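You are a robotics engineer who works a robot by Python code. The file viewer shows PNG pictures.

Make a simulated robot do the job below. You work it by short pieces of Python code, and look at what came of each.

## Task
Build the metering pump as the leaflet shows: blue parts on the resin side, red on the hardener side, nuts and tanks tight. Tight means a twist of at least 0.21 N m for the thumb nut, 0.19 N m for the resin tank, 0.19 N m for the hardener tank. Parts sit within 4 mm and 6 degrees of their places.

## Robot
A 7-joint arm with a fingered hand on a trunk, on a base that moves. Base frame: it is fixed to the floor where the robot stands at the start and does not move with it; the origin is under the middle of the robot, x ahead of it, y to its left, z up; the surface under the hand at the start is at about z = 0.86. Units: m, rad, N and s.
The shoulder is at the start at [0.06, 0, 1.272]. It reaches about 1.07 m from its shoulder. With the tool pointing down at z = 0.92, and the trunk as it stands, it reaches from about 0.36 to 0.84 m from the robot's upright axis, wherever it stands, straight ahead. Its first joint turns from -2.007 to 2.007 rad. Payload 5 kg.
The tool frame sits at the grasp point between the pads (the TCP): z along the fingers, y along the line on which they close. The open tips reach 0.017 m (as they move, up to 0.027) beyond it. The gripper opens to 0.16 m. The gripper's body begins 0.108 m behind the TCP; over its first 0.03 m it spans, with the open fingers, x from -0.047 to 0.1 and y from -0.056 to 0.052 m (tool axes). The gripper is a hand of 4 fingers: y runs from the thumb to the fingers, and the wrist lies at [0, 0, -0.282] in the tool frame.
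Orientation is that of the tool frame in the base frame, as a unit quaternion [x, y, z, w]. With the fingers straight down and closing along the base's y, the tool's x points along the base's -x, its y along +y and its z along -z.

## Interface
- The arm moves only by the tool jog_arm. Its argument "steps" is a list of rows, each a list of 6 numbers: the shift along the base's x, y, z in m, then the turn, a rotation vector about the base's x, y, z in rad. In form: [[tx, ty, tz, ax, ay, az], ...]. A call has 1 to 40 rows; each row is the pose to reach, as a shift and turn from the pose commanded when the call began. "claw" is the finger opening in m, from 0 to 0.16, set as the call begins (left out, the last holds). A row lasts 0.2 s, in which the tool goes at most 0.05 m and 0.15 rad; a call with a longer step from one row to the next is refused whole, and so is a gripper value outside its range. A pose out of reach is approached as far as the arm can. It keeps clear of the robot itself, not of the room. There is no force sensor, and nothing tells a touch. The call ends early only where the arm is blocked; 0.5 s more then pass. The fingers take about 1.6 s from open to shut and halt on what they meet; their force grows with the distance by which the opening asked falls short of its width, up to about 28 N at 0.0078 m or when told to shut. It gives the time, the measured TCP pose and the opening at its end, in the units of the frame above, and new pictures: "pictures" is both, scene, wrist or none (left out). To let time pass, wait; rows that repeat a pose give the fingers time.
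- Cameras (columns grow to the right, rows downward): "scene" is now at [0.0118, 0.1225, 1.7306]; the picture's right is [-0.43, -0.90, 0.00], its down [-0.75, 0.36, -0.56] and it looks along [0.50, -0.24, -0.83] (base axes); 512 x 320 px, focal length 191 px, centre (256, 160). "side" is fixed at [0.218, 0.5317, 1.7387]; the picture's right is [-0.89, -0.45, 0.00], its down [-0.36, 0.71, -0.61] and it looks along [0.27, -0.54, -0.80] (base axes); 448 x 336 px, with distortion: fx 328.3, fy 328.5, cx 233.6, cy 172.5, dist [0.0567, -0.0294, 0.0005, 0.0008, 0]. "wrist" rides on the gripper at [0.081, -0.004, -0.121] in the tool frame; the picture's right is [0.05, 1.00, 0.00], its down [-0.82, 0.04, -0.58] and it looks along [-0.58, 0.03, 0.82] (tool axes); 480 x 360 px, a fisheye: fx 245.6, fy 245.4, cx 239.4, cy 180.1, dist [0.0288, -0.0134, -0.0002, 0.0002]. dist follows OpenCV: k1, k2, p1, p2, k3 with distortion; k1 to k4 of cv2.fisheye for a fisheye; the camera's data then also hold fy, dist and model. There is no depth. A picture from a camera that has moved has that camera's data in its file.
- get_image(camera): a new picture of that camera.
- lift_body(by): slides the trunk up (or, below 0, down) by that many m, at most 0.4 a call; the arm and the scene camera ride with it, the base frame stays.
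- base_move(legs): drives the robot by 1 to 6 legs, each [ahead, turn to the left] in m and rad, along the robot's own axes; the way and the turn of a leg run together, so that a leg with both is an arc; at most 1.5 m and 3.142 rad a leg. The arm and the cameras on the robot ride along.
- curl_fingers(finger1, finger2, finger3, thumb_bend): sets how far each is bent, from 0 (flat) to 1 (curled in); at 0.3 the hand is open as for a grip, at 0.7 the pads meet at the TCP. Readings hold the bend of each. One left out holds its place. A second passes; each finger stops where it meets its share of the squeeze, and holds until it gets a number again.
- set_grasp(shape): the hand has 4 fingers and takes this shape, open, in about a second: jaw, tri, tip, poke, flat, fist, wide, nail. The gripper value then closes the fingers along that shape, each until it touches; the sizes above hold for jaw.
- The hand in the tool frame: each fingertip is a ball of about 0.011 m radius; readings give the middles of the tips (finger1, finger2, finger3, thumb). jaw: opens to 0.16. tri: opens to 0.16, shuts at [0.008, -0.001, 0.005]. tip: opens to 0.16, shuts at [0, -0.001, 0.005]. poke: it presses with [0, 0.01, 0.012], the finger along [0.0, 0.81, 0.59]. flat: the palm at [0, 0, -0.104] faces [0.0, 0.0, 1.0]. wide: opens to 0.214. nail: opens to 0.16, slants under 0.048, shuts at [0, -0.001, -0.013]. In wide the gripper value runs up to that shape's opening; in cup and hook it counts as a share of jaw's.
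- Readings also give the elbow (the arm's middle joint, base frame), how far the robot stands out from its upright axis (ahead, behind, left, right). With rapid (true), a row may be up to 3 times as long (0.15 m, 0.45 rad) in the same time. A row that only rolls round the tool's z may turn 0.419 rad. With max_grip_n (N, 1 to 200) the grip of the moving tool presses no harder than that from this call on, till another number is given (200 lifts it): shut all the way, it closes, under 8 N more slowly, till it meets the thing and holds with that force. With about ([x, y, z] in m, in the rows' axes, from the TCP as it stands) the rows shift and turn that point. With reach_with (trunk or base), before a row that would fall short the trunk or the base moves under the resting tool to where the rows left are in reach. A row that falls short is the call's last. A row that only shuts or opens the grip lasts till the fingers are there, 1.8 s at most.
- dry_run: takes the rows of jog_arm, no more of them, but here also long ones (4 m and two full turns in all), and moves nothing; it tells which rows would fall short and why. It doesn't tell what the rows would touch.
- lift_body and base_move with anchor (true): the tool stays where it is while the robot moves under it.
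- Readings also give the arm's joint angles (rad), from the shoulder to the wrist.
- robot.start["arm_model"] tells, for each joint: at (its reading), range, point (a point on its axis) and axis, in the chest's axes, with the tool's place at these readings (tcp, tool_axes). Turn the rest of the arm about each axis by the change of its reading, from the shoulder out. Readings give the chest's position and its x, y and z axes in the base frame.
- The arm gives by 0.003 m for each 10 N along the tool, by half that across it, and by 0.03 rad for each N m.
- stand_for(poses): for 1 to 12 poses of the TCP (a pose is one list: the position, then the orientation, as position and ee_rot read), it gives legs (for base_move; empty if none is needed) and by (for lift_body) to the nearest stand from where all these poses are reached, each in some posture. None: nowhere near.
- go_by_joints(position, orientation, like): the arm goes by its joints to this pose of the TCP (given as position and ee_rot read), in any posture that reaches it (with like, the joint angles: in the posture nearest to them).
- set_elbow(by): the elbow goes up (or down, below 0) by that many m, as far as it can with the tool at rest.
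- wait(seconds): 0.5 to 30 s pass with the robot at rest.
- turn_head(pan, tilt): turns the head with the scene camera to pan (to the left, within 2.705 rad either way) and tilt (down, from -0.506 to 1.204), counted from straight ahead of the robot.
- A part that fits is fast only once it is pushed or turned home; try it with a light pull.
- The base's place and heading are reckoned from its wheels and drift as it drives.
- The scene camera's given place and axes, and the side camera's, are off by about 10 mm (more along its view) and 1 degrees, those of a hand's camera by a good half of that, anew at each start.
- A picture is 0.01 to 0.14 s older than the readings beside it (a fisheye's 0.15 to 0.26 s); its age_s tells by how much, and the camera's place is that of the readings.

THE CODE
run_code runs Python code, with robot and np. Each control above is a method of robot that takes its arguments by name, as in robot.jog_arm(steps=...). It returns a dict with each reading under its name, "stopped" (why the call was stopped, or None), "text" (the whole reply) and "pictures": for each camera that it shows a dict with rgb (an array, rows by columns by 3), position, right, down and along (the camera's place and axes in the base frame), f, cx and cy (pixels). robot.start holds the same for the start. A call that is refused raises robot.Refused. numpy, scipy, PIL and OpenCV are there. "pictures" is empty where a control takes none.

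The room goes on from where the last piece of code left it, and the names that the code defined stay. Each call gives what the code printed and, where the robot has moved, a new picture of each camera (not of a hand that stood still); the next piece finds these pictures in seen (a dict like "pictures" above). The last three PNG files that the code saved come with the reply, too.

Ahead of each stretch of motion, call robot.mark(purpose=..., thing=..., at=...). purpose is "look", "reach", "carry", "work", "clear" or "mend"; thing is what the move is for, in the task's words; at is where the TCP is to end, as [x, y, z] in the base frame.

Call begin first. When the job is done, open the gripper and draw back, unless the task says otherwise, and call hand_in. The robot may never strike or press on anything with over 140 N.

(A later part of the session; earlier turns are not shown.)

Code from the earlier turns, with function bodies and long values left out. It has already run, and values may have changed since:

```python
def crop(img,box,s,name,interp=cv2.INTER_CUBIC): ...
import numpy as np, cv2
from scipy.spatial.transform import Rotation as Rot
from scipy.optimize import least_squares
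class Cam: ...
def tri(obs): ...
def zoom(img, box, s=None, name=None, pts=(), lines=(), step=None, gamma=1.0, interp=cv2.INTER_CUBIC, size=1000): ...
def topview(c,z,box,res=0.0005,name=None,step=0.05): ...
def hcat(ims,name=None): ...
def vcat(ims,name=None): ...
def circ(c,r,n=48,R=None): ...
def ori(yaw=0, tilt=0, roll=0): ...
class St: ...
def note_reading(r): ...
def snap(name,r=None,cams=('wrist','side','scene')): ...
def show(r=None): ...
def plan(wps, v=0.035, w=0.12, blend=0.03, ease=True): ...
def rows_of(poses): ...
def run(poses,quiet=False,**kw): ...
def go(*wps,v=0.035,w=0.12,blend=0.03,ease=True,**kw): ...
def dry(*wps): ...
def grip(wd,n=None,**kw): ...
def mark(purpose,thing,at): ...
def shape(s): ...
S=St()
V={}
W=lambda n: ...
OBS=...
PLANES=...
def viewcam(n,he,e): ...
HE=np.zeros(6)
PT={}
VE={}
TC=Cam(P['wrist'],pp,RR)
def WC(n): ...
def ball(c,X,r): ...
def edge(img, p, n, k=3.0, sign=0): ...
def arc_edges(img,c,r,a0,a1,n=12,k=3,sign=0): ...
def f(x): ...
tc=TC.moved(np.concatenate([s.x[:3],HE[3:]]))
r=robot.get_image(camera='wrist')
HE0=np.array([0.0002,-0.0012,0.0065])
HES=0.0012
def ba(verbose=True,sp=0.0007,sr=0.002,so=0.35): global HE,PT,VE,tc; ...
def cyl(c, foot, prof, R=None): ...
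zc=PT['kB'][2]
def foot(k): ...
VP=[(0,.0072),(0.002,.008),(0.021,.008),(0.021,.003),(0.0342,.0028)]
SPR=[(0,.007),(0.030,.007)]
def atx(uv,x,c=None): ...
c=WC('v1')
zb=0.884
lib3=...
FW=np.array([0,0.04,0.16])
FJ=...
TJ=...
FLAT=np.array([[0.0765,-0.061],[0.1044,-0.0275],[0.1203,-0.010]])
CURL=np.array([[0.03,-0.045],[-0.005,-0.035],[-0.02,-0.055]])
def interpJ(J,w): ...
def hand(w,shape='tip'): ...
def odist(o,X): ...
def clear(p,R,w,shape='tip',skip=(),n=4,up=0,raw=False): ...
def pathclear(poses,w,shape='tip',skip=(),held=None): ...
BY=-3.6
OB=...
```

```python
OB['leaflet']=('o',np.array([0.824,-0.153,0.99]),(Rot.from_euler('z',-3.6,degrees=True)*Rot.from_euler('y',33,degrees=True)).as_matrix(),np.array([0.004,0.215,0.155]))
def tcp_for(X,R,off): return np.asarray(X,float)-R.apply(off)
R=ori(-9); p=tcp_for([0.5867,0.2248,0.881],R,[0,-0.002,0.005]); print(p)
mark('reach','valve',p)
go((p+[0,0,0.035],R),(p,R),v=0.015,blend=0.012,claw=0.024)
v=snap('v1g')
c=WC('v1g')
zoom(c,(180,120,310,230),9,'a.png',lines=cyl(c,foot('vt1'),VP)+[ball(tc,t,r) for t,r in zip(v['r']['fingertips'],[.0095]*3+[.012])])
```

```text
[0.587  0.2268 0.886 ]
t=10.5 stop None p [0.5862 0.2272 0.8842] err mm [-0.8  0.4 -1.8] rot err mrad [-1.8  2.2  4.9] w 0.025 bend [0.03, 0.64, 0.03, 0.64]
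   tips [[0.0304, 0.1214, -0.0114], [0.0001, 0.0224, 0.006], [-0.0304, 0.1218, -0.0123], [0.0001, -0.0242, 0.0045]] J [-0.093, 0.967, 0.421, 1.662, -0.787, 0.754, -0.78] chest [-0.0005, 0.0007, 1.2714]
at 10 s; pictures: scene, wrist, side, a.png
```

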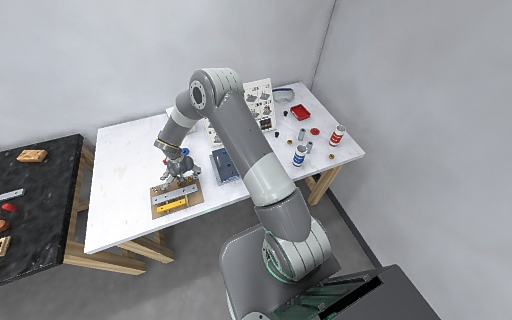

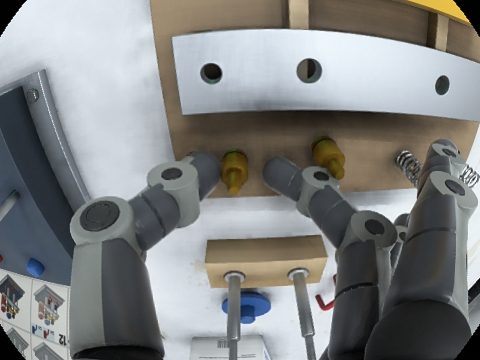

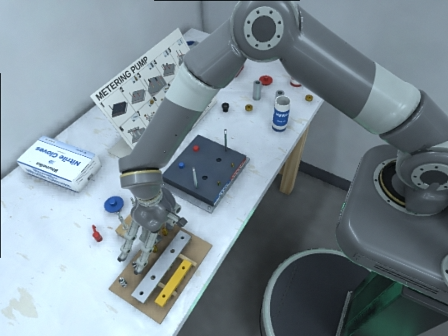

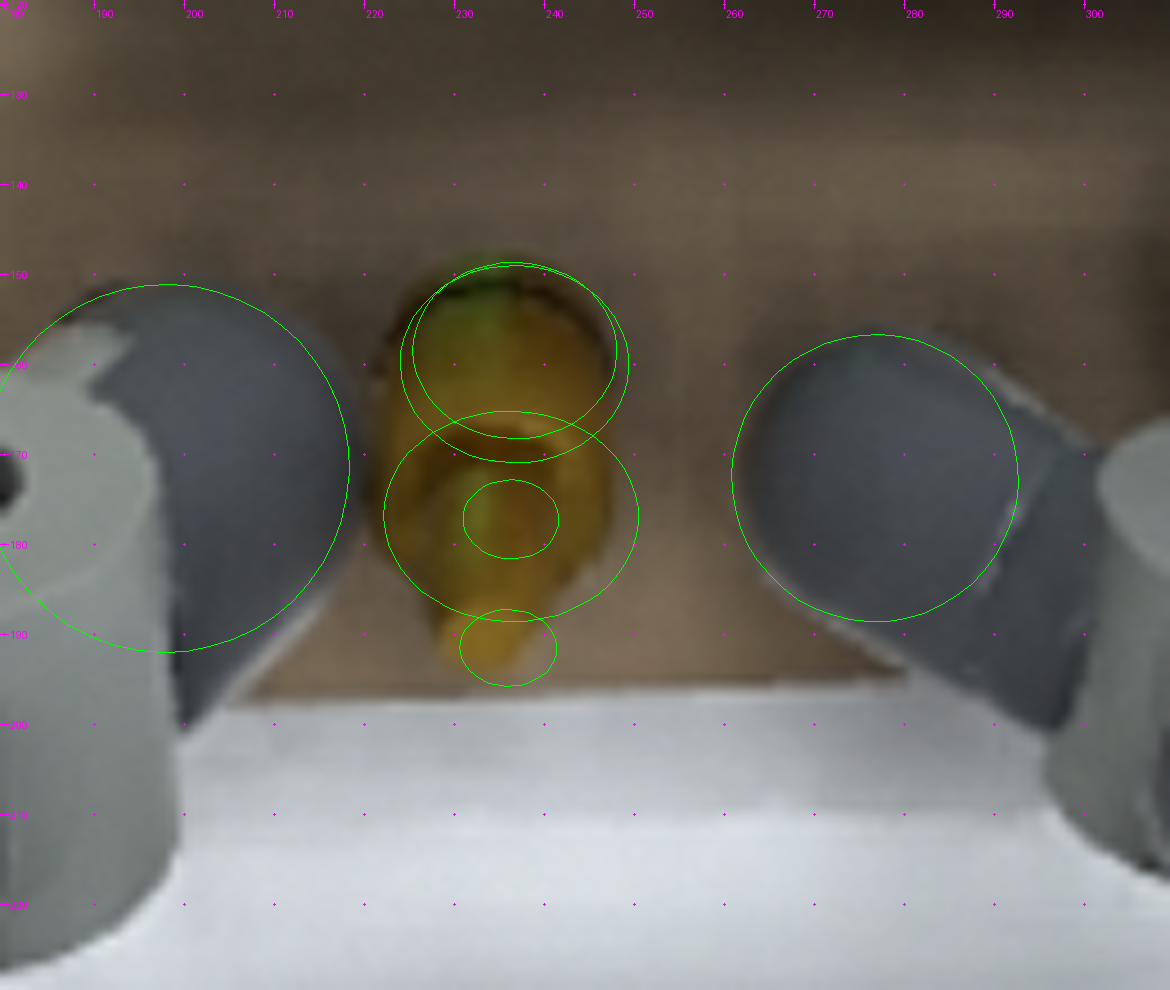

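```python
lib4=r'''
def edges(img,Pp,N,k=3.0,sign=0):
    im=img.astype(np.float32); t=np.arange(-k-1,k+1.01,0.25); Tg=np.stack([-N[:,1],N[:,0]],1); prof=0
    for o in(-.7,0,.7):
        Q=(Pp[:,None]+t[None,:,None]*N[:,None]+o*Tg[:,None]).astype(np.float32)
        prof=prof+cv2.remap(im,Q[...,0],Q[...,1],cv2.INTER_LINEAR,borderMode=cv2.BORDER_REPLICATE)/3
    g=prof[:,4:]-prof[:,:-4]; tt=t[2:-2]
    m=np.linalg.norm(g,axis=2)/1.73 if sign==0 else np.maximum(sign*g.mean(2),0)
    i=np.argmax(m[:,2:-2],1)+2; mx=m[np.arange(len(m)),i]
    w=np.maximum(m-0.5*mx[:,None],0)*(abs(np.arange(m.shape[1])[None]-i[:,None])<=4)
    return (w*tt).sum(1)/(w.sum(1)+1e-9),mx
def fitcirc(c,X,r,sign=0,k=4,shift=(0,0),R=None,arc=None):
    L=c.proj(circ(X,r,32,R)); N=np.roll(L[:-1],-1,0)-np.roll(L[:-1],1,0); L=L[:-1]; N=np.stack([N[:,1],-N[:,0]],1); N/=np.linalg.norm(N,axis=1)[:,None]
    c0=c.proj(X); N*=np.sign(((L-c0)*N).sum(1))[:,None]
    if arc is not None:
        m=N@np.array(arc[:2])/np.hypot(*arc[:2])>arc[2]; L=L[m]; N=N[m]
    x=np.array([shift[0],shift[1],0.])
    for kk in(k,2.5,1.5):
        A=np.c_[N,np.ones(len(N))]; d,mx=edges(c.rgb,L+x[:2]+N*x[2],N,kk,sign); w=np.minimum(mx/np.median(mx),1.2)
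        s=least_squares(lambda y:np.r_[(A@y-d)*w,(x[2]+y[2])*(0.3 if arc is None else 1.5)],np.zeros(3),loss='soft_l1',f_scale=0.25); x=x+s.x
    return c0+x[:2],x[2]/np.mean(np.linalg.norm(L-c0,axis=1))*r+r,float(np.median(abs(s.fun))),float(np.median(mx))
def fitcorner(c,X,d1,d2,k=4,shift=(0,0),L=0.02):
    c0=c.proj(X); Ps=[];Ns=[]
    for d in(d1,d2):
        t=np.linspace(0.003,L,10)[:,None]; q=c.proj(X+t*np.array(d)); tg=np.gradient(q,axis=0); tg/=np.linalg.norm(tg,axis=1)[:,None]; Ps.append(q); Ns.append(np.stack([tg[:,1],-tg[:,0]],1))
    Ps=np.vstack(Ps); N=np.vstack(Ns); x=np.array(shift,float)
    for kk in(k,2.5,1.5):
        d,mx=edges(c.rgb,Ps+x,N,kk); s=least_squares(lambda y:N@y-d,np.zeros(2),loss='soft_l1',f_scale=0.25); x=x+s.x
    return c0+x,0,float(np.median(abs(s.fun))),float(np.median(mx))
def measure(n,keys,k=4,shift=(0,0),name='m.png',store=True):
    c=WC(n); o={}; ims=[]
    for q in keys:
        F=FEAT[q]; uv=c.proj(PT[q])
        if not(3<uv[0]<477 and 3<uv[1]<357): continue
        r=fitcirc(c,PT[q],F[1],F[2],k,shift) if F[0]=='c' else fitcorner(c,PT[q],F[1],F[2],k,shift)
        o[q]=tuple(np.round(r[0],2)); print(q,np.round(r[0],1),'d',np.round(r[0]-uv,1),'r %.4f res %.2f con %.0f'%r[1:])
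        ims.append(zoom(c,(r[0][0]-15,r[0][1]-15,r[0][0]+15,r[0][1]+15),6,pts=[r[0]],step=0))
    if name and ims: vcat([hcat(ims[i:i+6]) for i in range(0,len(ims),6)],name)
    if store: OBS.setdefault(n,{}).update(o)
    return o
def pnp(n,obs=None,sp=0.001,sr=0.002,so=0.3):
    obs=obs or OBS[n]; ks=[k for k in obs if k in PT]; X=np.array([PT[k] for k in ks]); U=np.array([obs[k] for k in ks])
    s=least_squares(lambda e:np.r_[e[:3]/sp,e[3:]/sr,((viewcam(n,HE,e).proj(X)-U)/so).ravel()],np.zeros(6),x_scale=0.001,loss='soft_l1',f_scale=2.5)
    VE[n]=s.x; sd=np.sqrt(np.diag(np.linalg.inv(s.jac.T@s.jac)))
    print('pnp',n,'e',np.round(s.x*1000,1),'sd',np.round(sd*1000,1),'res',{k:np.round(r,1).tolist() for k,r in zip(ks,s.fun[6:].reshape(-1,2)*so)})
    p,R=toolpose(n); print('  true tcp',p,'true-cmd mm',np.round((p-V[n]['cp'])*1000,1),'rot mrad',np.round((R*V[n]['cR'].inv()).as_rotvec()*1000,1))
def toolpose(n):
    c=WC(n); t=TC.moved(HE); R=c.R@t.R.T
    return c.pos-R@t.pos,Rot.from_matrix(R)
'''
open('lib4.py','w').write(lib4); exec(lib4)
ex=Rot.from_euler('z',BY,degrees=True).apply([1,0,0]); ey=Rot.from_euler('z',BY,degrees=True).apply([0,1,0])
FEAT=dict(hR=('c',0.009,1),hB=('c',0.009,1),b1=('c',0.005,1),b2=('c',0.006,1),b3=('c',0.006,1),b4=('c',0.005,1),
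 bc1=('k',ex,ey),bc2=('k',-ex,ey),bc3=('k',ex,-ey),bc4=('k',-ex,-ey),kB=('k',-ex,ey),kF=('k',ex,ey),kB2=('k',-ex,-ey),kF2=('k',ex,-ey),
 cFR=('k',ex,ey),cFB=('k',ex,-ey),cBR=('k',-ex,ey),cBB=('k',-ex,-ey),pR=('c',0.008,0),pB=('c',0.008,0),sR=('c',0.003,0),sB=('c',0.003,0))
o=measure('v1',['b1','b2','b3','b4','bc1','bc2','bc3','bc4','kB','kB2','kF2','hB'],name='a.png')
o=measure('l2',['hR','hB','cFR','cFB','cBR','cBB','b1','b2','b3'],name='b.png')
o=measure('v1g',['b1','b2','b3','bc1','bc2'],k=6,name='c.png')
pnp('v1g')
```

```text
b1 [222.6  57.1] d [-0.3  0.3] r 0.0050 res 0.07 con 83
b2 [283.4  64. ] d [ 0.  -0.1] r 0.0062 res 0.07 con 72
b3 [378.2  84.1] d [0.  0.1] r 0.0061 res 0.03 con 98
b4 [417.1  95.9] d [0.1 0. ] r 0.0049 res 0.04 con 89
bc1 [202.   30.3] d [-0.1 -0.2] r 0.0000 res 0.06 con 74
bc2 [199.2  80.3] d [-0.4  0.1] r 0.0000 res 0.10 con 65
bc3 [435.3  81.4] d [0.7 0.4] r 0.0000 res 0.07 con 30
bc4 [422.7 118.4] d [ 0.7 -0.6] r 0.0000 res 0.09 con 28
kB [184.4 146.3] d [-0.7  0.8] r 0.0000 res 0.13 con 33
kB2 [397.5 169. ] d [-1.   0.8] r 0.0000 res 0.27 con 50
kF2 [445.9  26.2] d [0.3 0.1] r 0.0000 res 0.07 con 46
hB [ 21.9 124.2] d [-0.1  0.2] r 0.0085 res 0.10 con 36
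hR [200.2  76.6] d [ 0. -0.] r 0.0088 res 0.09 con 23
hB [274.9  83.8] d [-0.   0.1] r 0.0087 res 0.07 con 26
cFR [146.9  14.7] d [ 0.1 -0.5] r 0.0000 res 0.05 con 71
cFB [339.3  34.2] d [-0.1 -0.2] r 0.0000 res 0.06 con 78
cBR [152.9 166.1] d [-0.3  0.6] r 0.0000 res 0.13 con 60
cBB [303.5 178.9] d [-0.1  0.6] r 0.0000 res 0.14 con 68
b1 [420.8  73.3] d [0.1 0.1] r 0.0047 res 0.06 con 99
b2 [442.   82.2] d [ 0.1 -0.1] r 0.0058 res 0.06 con 93
b3 [472.6  96.9] d [ 0. -0.] r 0.0056 res 0.07 con 88
b1 [210.7  73.2] d [-3.8 -0.8] r 0.0051 res 0.13 con 81
b2 [308.9  70.5] d [-3.6 -2.1] r 0.0063 res 0.08 con 84
b3 [442.   84.9] d [-1.9 -2. ] r 0.0062 res 0.09 con 97
bc1 [171.3  36.2] d [-2.9 -1.1] r 0.0000 res 0.17 con 61
bc2 [181.9 114.5] d [-3.3 -1. ] r 0.0000 res 0.11 con 56
pnp v1g e [ 0.8  1.5  0.3  0.3  0.4 -1.4] sd [0.1 0.1 0.2 1.7 2.  1.2] res {'b1': [0.3, -0.5], 'b2': [0.1, 0.3], 'b3': [-0.0, 0.1], 'bc1': [-0.5, 0.3], 'bc2': [0.1, -0.2]}
  true tcp [0.5884 0.2278 0.8845] true-cmd mm [ 1.4  1.  -1.5] rot mrad [-1.1  5.8  6.4]
at 10 s; pictures: a.png, b.png, c.png
```

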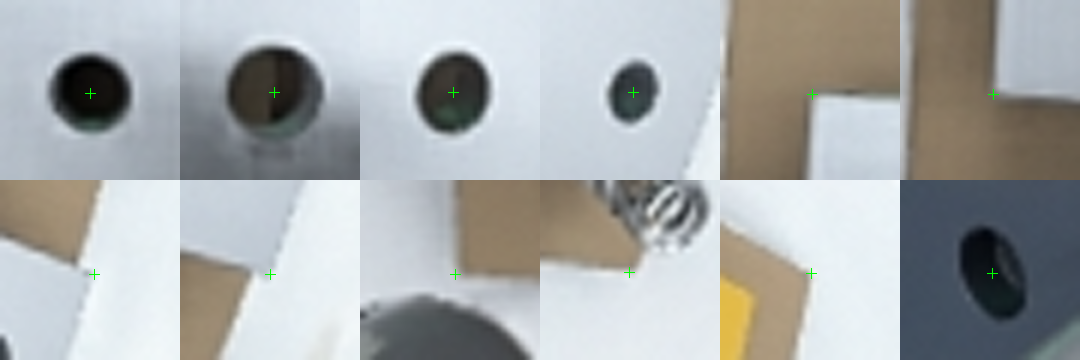

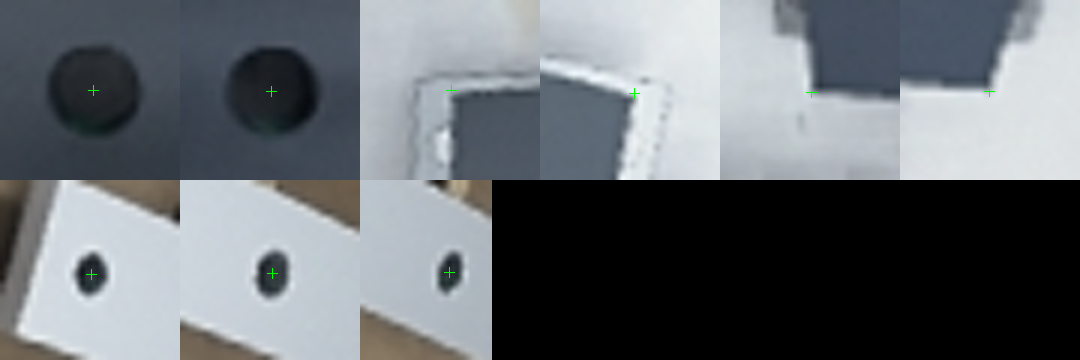

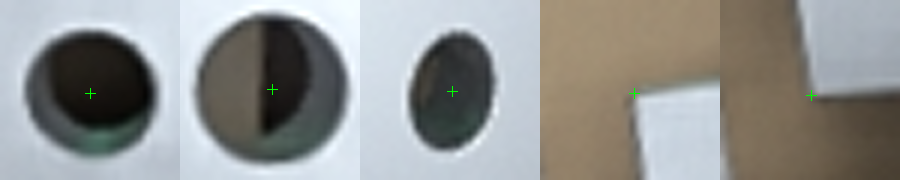

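```python
p=S.cp+S.cR.apply([0.0005,-0.003,0])+[0,0,0.001]
mark('reach','valve',p)
go((p,None),quiet=True)
grip(0,10)
v=snap('v1c'); c=WC('v1c')
a=zoom(c,(190,130,290,210),7)
a.save('a.png')
```

```text
t=12.3 stop None p [0.5864 0.2255 0.8864] err mm [ 0.4  1.6 -0.6] rot err mrad [-1.7  4.1 -3.1] w 0.0141 bend [0.06, 0.67, 0.06, 0.67]
   tips [[0.0294, 0.1192, -0.0107], [-0.0002, 0.016, 0.0058], [-0.0299, 0.1181, -0.0084], [0.0004, -0.0175, 0.0033]] J [-0.089, 0.962, 0.419, 1.669, -0.785, 0.749, -0.773] chest [-0.0004, 0.0008, 1.2714]
at 12 s; pictures: scene, wrist, side, a.png
```

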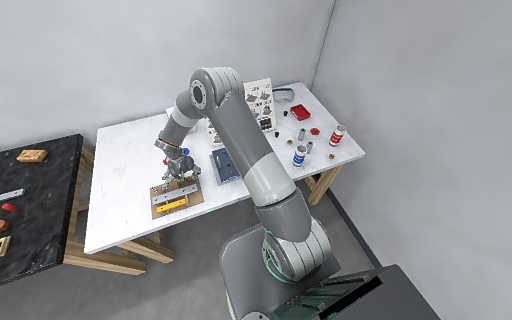

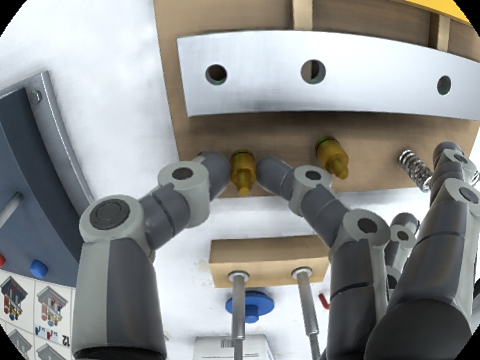

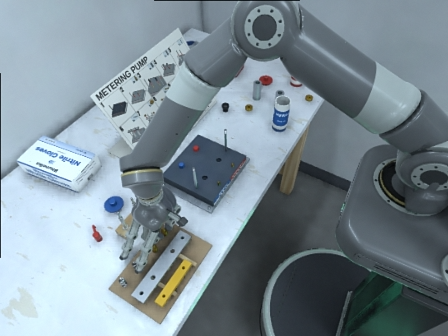

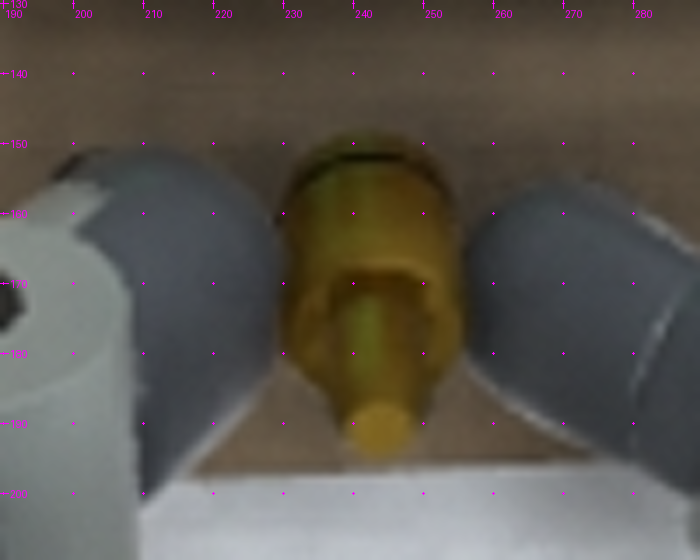

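```python
o=measure('v1c',['b1','b2','b3','bc1','bc2'],k=6,name=None); pnp('v1c')
del OB['v1'],OB['v1s']
R=ori(-70); p=tcp_for(PT['hB']+[0,0,0.012],R,[0,0.002,0.022])
held=np.array([[0,0.002,z,0.0075] for z in(0.0,0.015)])
ps=plan([(S.cp+[0,0,0.06],None),([0.58,0.17,1.04],ori(-30)),([p[0],p[1]+0.01,1.045],R),(p,R)],v=0.035,blend=0.03)
print(pathclear(ps[3:],0.015,held=held))
mark('carry','valve',p-[0,0,0.015])
run(ps)
v=snap('v1h'); c=WC('v1h')
zoom(c,(190,110,290,210),9,'a.png',lines=[c.proj(circ(PT['hB'],0.0088))])
```

```text
b1 [215.7  74.5] d [-3.8 -0.1] r 0.0051 res 0.15 con 81
b2 [313.   71.6] d [-3.1 -1.2] r 0.0063 res 0.08 con 87
b3 [443.8  84.9] d [-1.3 -1. ] r 0.0062 res 0.07 con 96
bc1 [176.3  37.7] d [-3.2 -0.6] r 0.0000 res 0.12 con 63
bc2 [187.  115.6] d [-3.5 -0. ] r 0.0000 res 0.06 con 53
pnp v1c e [ 0.5  1.6 -0.3  0.2  0.3 -0.4] sd [0.1 0.1 0.3 1.7 2.  1.2] res {'b1': [0.3, -0.4], 'b2': [0.1, 0.3], 'b3': [-0.0, 0.0], 'bc1': [-0.5, 0.3], 'bc2': [0.2, -0.3]}
  true tcp [0.5874 0.2252 0.8852] true-cmd mm [ 1.3  1.3 -1.8] rot mrad [-1.7  5.6 -1.8]
base/held@12 12 nipB/th_tip@12 20 studB/f2_tip@9 22 portB/f3_tip@12 33 pl2/f3_tip@1 40 of 13 rows
t=16.0 stop None p [0.5667 0.0168 0.9325] err mm [-2.5 -0.   0.5] rot err mrad [-2.1  3.9  1.9] w 0.0135 bend [0.27, 0.67, 0.27, 0.67]
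   tips [[0.0296, 0.0952, 0.0035], [-0.0002, 0.016, 0.0058], [-0.0296, 0.0946, 0.0044], [0.0004, -0.0175, 0.0033]] J [0.168, 0.731, 0.241, 1.922, -0.48, 0.613, -0.209] chest [-0.0007, -0.0001, 1.2717]
at 16 s; pictures: scene, wrist, side, a.png
```

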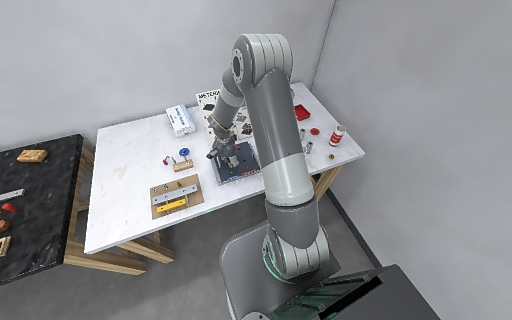

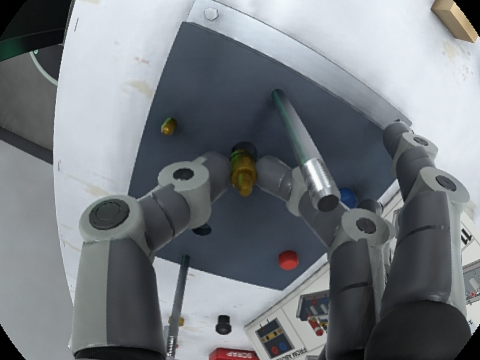

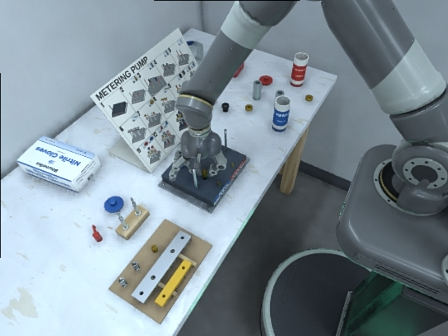

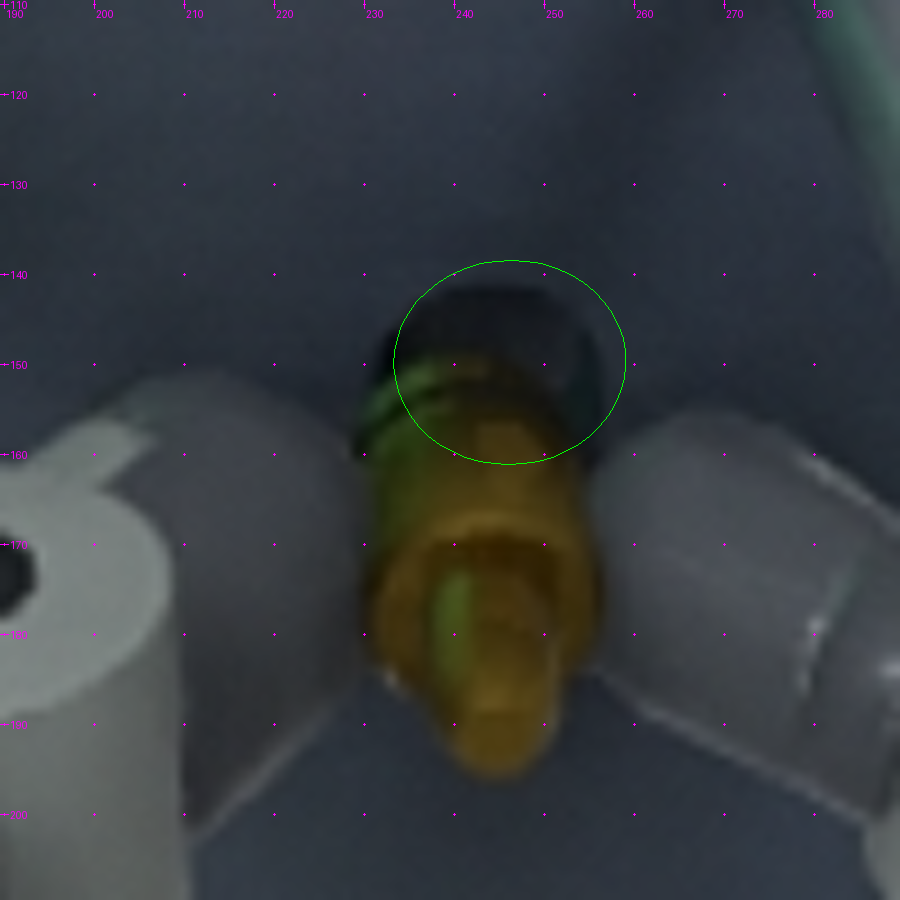

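```python
o=measure('v1h',['cFB','cBB','cBR','pR','sB'],k=5,name='b.png',shift=(-2,2))
c=WC('v1h')
r=fitcirc(c,PT['hB'],0.0088,1,3,(-2,3),arc=(0.2,-1,0.2)); print(r)
zoom(c,(120,0,420,300),4,'a.png',pts=[c.proj(PT[k]) for k in PT if k[0] in 'chpns'],gamma=0.7)
zoom(c,(220,135,270,205),14,'c.png',gamma=0.6)
```

```text
cFB [183.1  18.1] d [-1.8  0.9] r 0.0000 res 0.06 con 60
cBB [416.7 148.2] d [-0. -5.] r 0.0000 res 0.28 con 11
cBR [281.7 290.5] d [-1.   0.6] r 0.0000 res 0.06 con 63
pR [288.7 264.7] d [-2.   2.7] r 0.0080 res 0.14 con 18
sB [331.5 198.1] d [-4.1  5.5] r 0.0025 res 0.25 con 15
(array([243.8628, 152.6027]), np.float64(0.00879013908472508), 0.11085496067012096, 12.52658462524414)
at 16 s; pictures: b.png, a.png, c.png
```

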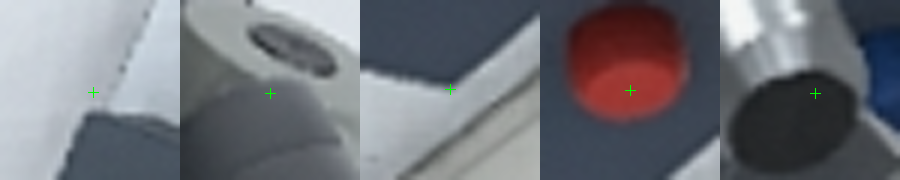

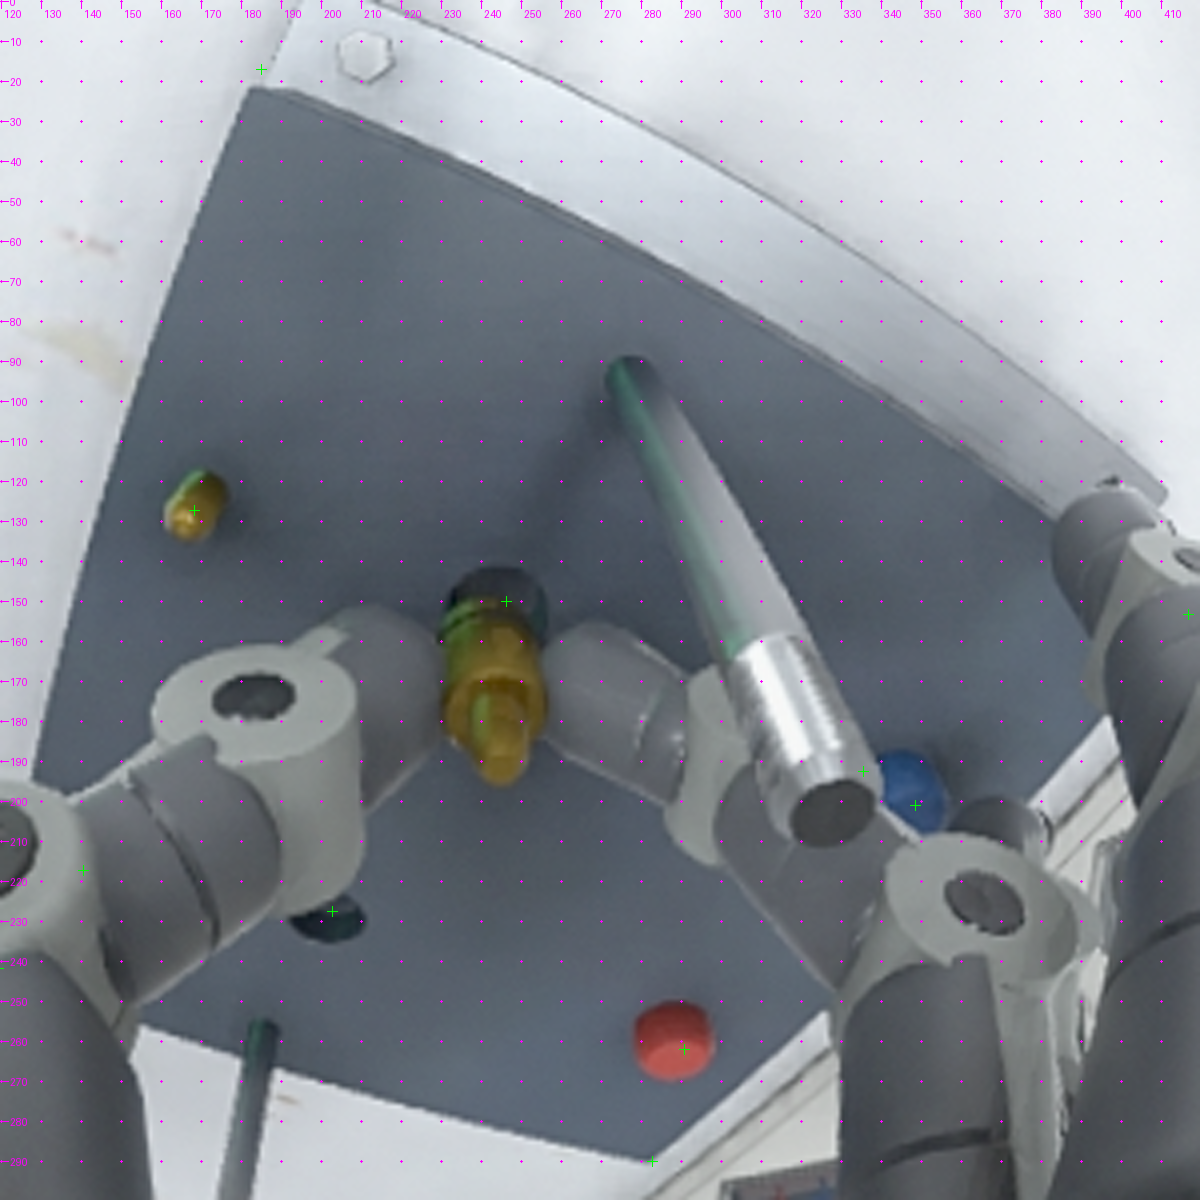

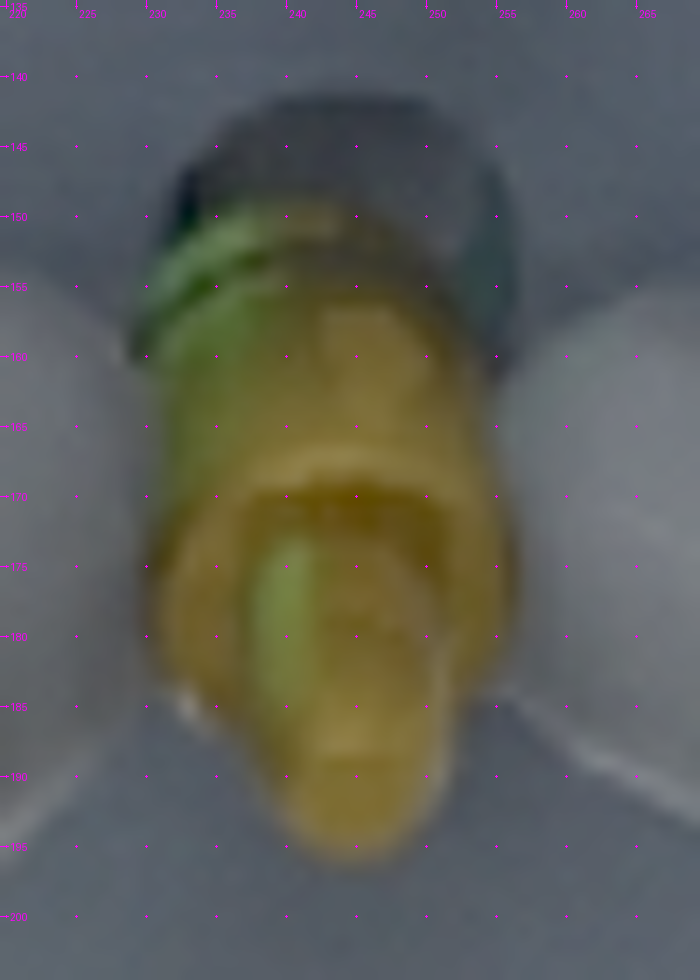

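```python
OBS['v1h']=dict(cFB=(182.0,21.3),cBR=(281.7,290.3),pR=(288.5,264.9),sB=(327.9,203.1),hB=(243.86,152.6),nB=(166.0,130.6))
ba(sp=0.001,sr=0.0025)
for n in OBS:
    p,R=toolpose(n); print(n,'true-cmd',np.round((p-V[n]['cp'])*1000,1),'true-read',np.round((p-V[n]['p'])*1000,1),'rot true-cmd',np.round((R*V[n]['cR'].inv()).as_rotvec()*1000,1),'true-read',np.round((R*V[n]['R'].inv()).as_rotvec()*1000,1))
```

```text
HE [-0.0183 -2.1512  5.839   0.5799 -7.8981  8.6188] sd [0.817  1.026  1.1318 2.5938 2.1483 2.3563]
l2 [ 0.6 -0.3 -1.7 -0.6  1.2 -1. ] {'kB': [-0.0, 0.9]}
l1 [-0.2 -0.3  1.8  2.1  0.2  0.1] {}
start [ 0.2  0.2  0.1 -0.  -0.2 -0.6] {}
v1 [-1.2 -0.8 -0.1 -1.5 -0.2  1.3] {'pB': [-0.6, 0.4]}
v1g [ 0.3  0.2  0.5  0.   0.2 -1.1] {}
v1c [ 0.   0.3 -0.1 -0.1  0.  -0.1] {}
v1h [ 0.2  0.6 -0.5 -1.5 -0.8  0.4] {}
b1 [0.5274 0.2197 0.884 ] [0.9 0.9 1.5]
b2 [0.5302 0.2658 0.884 ] [1.  1.  1.5]
b3 [0.5353 0.3499 0.884 ] [1.1 1.3 1.5]
b4 [0.5382 0.3959 0.884 ] [1.2 1.5 1.5]
bc1 [0.5068 0.2043 0.884 ] [0.9 0.9 1.5]
bc2 [0.546  0.2019 0.884 ] [0.9 0.9 1.5]
bc3 [0.5197 0.4141 0.884 ] [1.2 1.6 1.5]
bc4 [0.5587 0.4117 0.884 ] [1.2 1.6 1.5]
cBB [0.6977 0.0713 0.8982] [1.1 1.2 1.4]
cBR [ 0.6846 -0.1372  0.8982] [1.2 1.1 1.4]
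cFB [0.5041 0.0833 0.8982] [0.9 0.9 1.4]
cFR [ 0.4911 -0.1256  0.8982] [1.1 1.1 1.4]
hB [0.5698 0.0166 0.8982] [0.9 0.9 1.4]
hR [ 0.5647 -0.0673  0.8982] [1.  1.  1.4]
kB [0.6143 0.182  0.8653] [1.  1.  1.6]
kB2 [0.6292 0.4195 0.8653] [1.3 1.7 1.7]
kF [0.4463 0.1926 0.8653] [1.1 1.3 1.7]
kF2 [0.4607 0.431  0.8653] [1.3 1.8 1.7]
nB [0.517  0.02   0.9116] [0.9 0.9 1.5]
nR [ 0.512  -0.0639  0.9116] [1.  1.  1.5]
pB [0.6594 0.0115 0.908 ] [1.  1.  1.5]
pR [ 0.6546 -0.0731  0.9081] [1.  1.  1.5]
sB [0.5732 0.0625 0.9988] [0.9 1.  1.4]
sR [ 0.5622 -0.1129  0.9988] [0.9 1.  1.4]
st1 [0.5977 0.3468 0.8938] [1.4 1.7 2.2]
st2 [0.6004 0.3983 0.8938] [1.5 2.1 2.2]
vt1 [0.5852 0.2235 0.8983] [1.  1.  1.6]
vt2 [0.5819 0.2799 0.8983] [1.1 1.1 1.6]
l2 true-cmd [-0.3 -2.1 -1.5] true-read [ 0.7 -0.3 -0.7] rot true-cmd [-0.7  0.8 -0.7] true-read [ 1.3 -1.2 -0.7]
l1 true-cmd [-1.1 -1.6 -0.7] true-read [-0.9 -0.9  1.3] rot true-cmd [ 1.7  6.  -0.3] true-read [-0.3  2.  -0.3]
start true-cmd [ 0.2  0.3 -0.3] true-read [-0.2  0.7  0.2] rot true-cmd [-0.   1.9 -0.7] true-read [-0.   1.9 -0.7]
v1 true-cmd [-0.1  0.1 -0. ] true-read [-0.2 -0.7 -0.6] rot true-cmd [-2.9  0.3 -0.5] true-read [-0.9 -1.7  1.5]
v1g true-cmd [ 0.9 -0.2 -1.3] true-read [ 1.7 -0.7  0.5] rot true-cmd [-1.4  5.6  6.7] true-read [0.4 3.4 1.8]
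v1c true-cmd [ 0.8 -0.  -1.5] true-read [ 0.5 -1.6 -0.9] rot true-cmd [-2.1  5.3 -1.4] true-read [-0.4  1.2  1.6]
v1h true-cmd [-2.2 -0.5 -1.8] true-read [ 0.3 -0.5 -2.2] rot true-cmd [-1.3  5.1  1.6] true-read [ 0.8  1.1 -0.3]
at 16 s; pictures: none, as the robot has not moved
```

```python
def TCam(n):
    t=TC.moved(HE); return Cam(V[n]['pics']['wrist'],t.pos,t.R)
def attz(c,uv,z): return c.atz(np.array(uv,float),z)
def other_end(c,B,uv,L,near=True):
    d=c.ray(uv); v=B-c.pos; t0=d@v; h=np.linalg.norm(v-d*t0); dt=np.sqrt(max(L*L-h*h,0))
    return c.pos+d*(t0-dt if near else t0+dt)
def frame(ax):
    ax=ax/np.linalg.norm(ax); a=np.cross([0,1,0],ax); a/=np.linalg.norm(a); return np.stack([a,np.cross(ax,a),ax],1)
t=TCam('v1h')
B=attz(t,(241,160),0.021); r=fitcirc(t,B,0.0075,0,2,arc=(-0.5,-1,0.3)); print(r)
B=attz(t,r[0],0.021); T=other_end(t,B,(244.8,192.0),0.034); ax=(T-B)/0.034; print('B',B,'T',T,'axis',ax)
VP=[(0,.0075),(0.021,.0075),(0.021,.004),(0.034,.0028)]
p,R=toolpose('v1h'); Bw=p+R.apply(B); print('bottom world',Bw,'hole',PT['hB'],'diff mm',(Bw-PT['hB'])*1000,'axis world',R.apply(ax))
c=WC('v1h')
zoom(t,(220,135,270,205),14,'c.png',gamma=0.6,lines=cyl(t,B,VP,frame(ax))+[(c.proj(circ(PT['hB'],0.0088)),(255,0,0))])
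```

```text
(array([240.3483, 162.2301]), np.float64(0.007470509736265013), 0.3978765534466331, 10.163860321044922)
B [-0.0016  0.0005  0.021 ] T [ 0.0006  0.0027 -0.0129] axis [ 0.064   0.065  -0.9958]
bottom world [0.5679 0.0149 0.9093] hole [0.5698 0.0166 0.8982] diff mm [-1.9342 -1.656  11.0796] axis world [0.0441 0.0838 0.9955]
at 16 s; pictures: c.png
```

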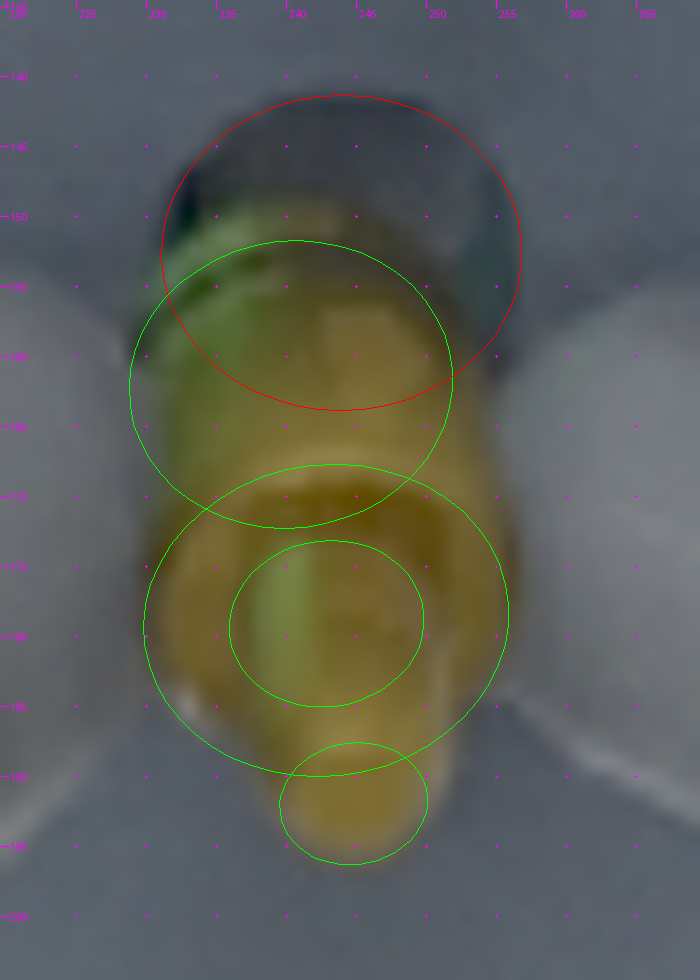

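```python
B=attz(t,(240.6,159.7),0.021); Bw=p+R.apply(B); d=PT['hB']+[0,0,0.002]-Bw; print(B,d*1000)
go((S.cp+[d[0],d[1],d[2]*0.5],None),(S.cp+d,None),v=0.005,blend=0,ease=False)
v=snap('v1i'); c=WC('v1i')
zoom(c,(220,135,270,205),14,'c.png',gamma=0.6,lines=[(c.proj(circ(PT['hB'],0.0088)),(255,0,0))])
o=measure('v1i',['cBR','pR'],name='b.png')
zoom(c,(140,0,380,300),4,'a.png',pts=[c.proj(PT[k]) for k in PT if k[0] in 'chpns'],gamma=0.7)
```

```text
[0.0003 0.0005 0.021 ] [ 2.5114 -0.1636 -9.0801]
t=16.8 stop None p [0.5706 0.0175 0.9221] err mm [-1.1  0.8 -0.9] rot err mrad [-0.5  2.8  1.9] w 0.0135 bend [0.27, 0.67, 0.27, 0.67]
   tips [[0.0296, 0.0952, 0.0035], [-0.0002, 0.016, 0.0058], [-0.0296, 0.0946, 0.0044], [0.0004, -0.0175, 0.0033]] J [0.161, 0.756, 0.234, 1.908, -0.482, 0.6, -0.202] chest [-0.0007, 0.0001, 1.2717]
cBR [280.  296.9] d [-1.   0.5] r 0.0000 res 0.06 con 58
pR [287.1 272.3] d [-0.9  1.5] r 0.0079 res 0.08 con 18
at 17 s; pictures: scene, wrist, side, c.png, b.png, a.png
```

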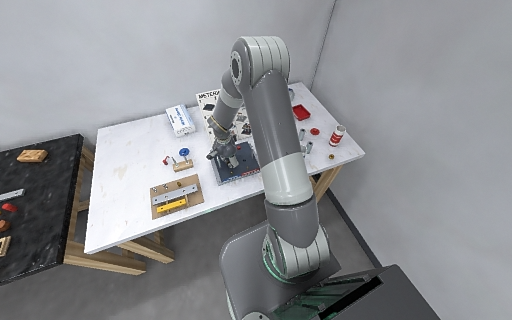

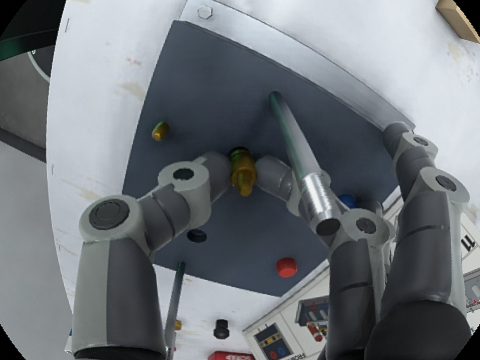

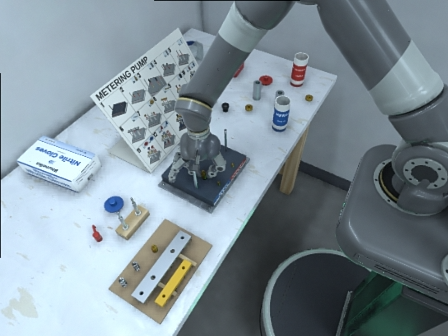

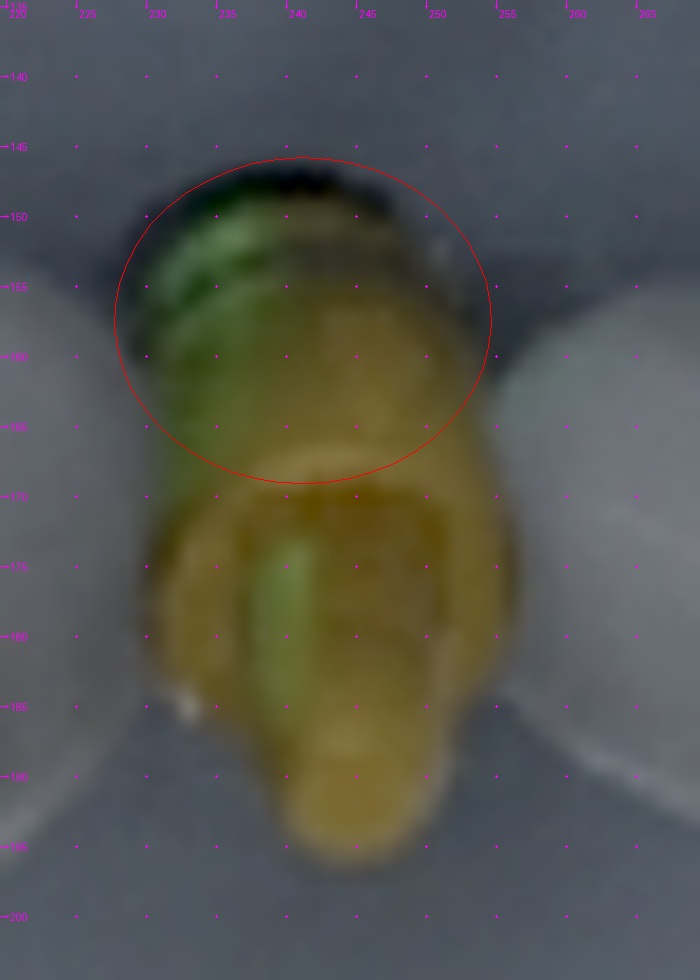

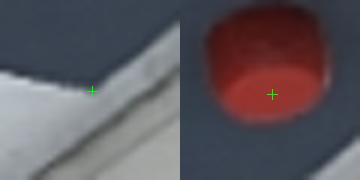

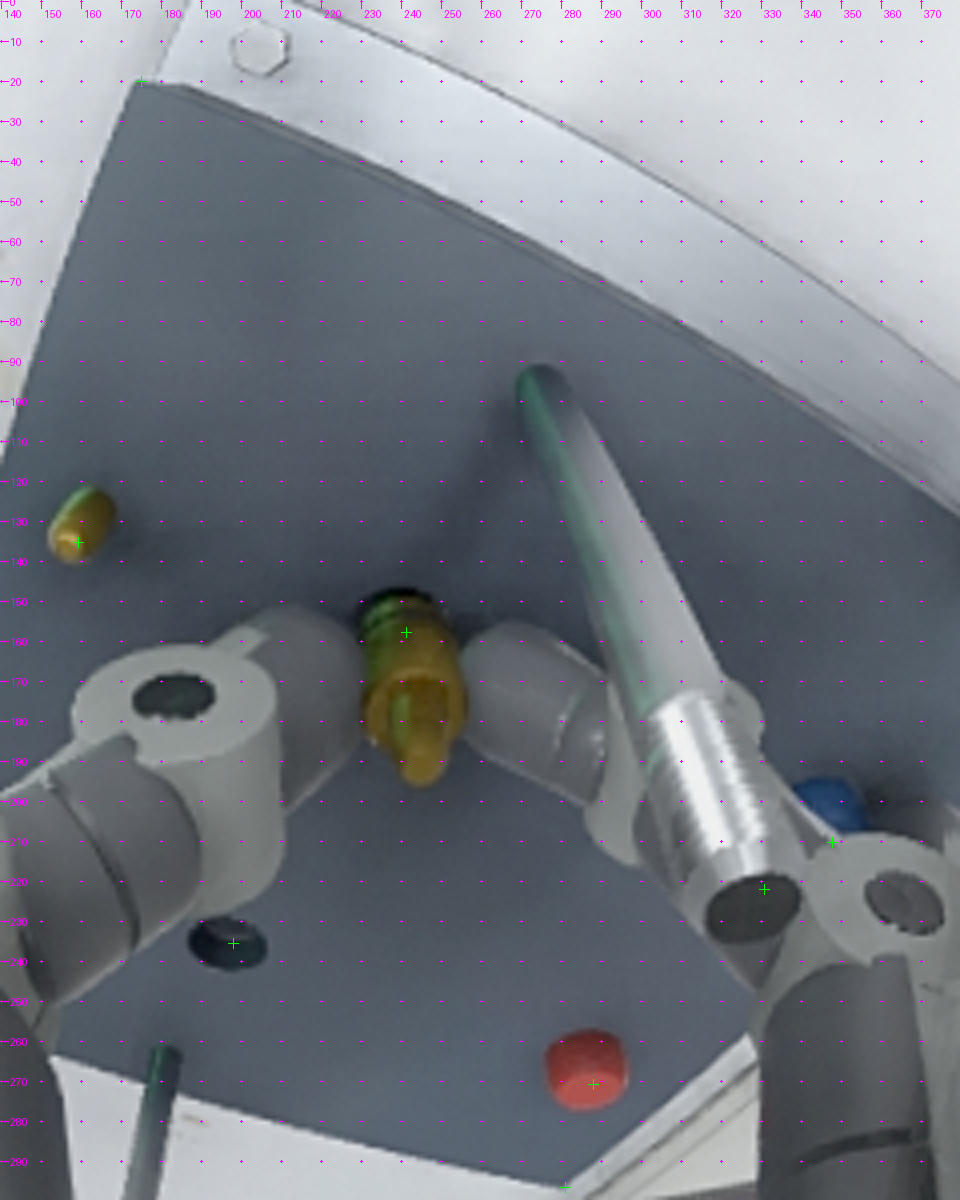

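```python
OBS['v1i'].update(cFB=(173.2,19.8),sB=(328.0,226.6),hR=(196.7,235.5),nB=(156.8,136.2))
pnp('v1i')
go((S.cp+[-0.0002,0,-0.006],None),v=0.003,ease=False,quiet=True)
snap('v1j')
mark('clear','valve',S.cp)
grip(0.028)
v=snap('v1k'); c=WC('v1k')
hcat([zoom(WC('v1j'),(215,135,275,205),9,gamma=0.6),zoom(c,(215,135,275,205),9,gamma=0.6)],'a.png')
```

```text
pnp v1i e [ 0.9  0.3 -1.2 -2.6  0.6  1.6] sd [0.1 0.1 0.2 0.9 1.2 0.9] res {'cBR': [0.1, 0.2], 'pR': [-0.1, -0.6], 'cFB': [-0.2, 0.1], 'sB': [0.0, -0.0], 'hR': [-0.1, 0.7], 'nB': [0.3, -0.2]}
  true tcp [0.5699 0.0166 0.9211] true-cmd mm [-1.8 -0.1 -1.9] rot mrad [-1.5  4.4  1.7]
t=19.1 stop None p [0.5722 0.0178 0.919 ] err mm [0.7 1.1 2. ] rot err mrad [0.  0.  0.8] w 0.0315 bend [0.01, 0.63, 0.03, 0.62]
   tips [[0.0306, 0.1242, -0.0148], [0.0013, 0.0252, 0.0062], [-0.0292, 0.1234, -0.0141], [0.0002, -0.0294, 0.0049]] J [0.157, 0.764, 0.23, 1.902, -0.483, 0.595, -0.199] chest [-0.0007, -0.0007, 1.2726]
at 19 s; pictures: scene, wrist, side, a.png
```

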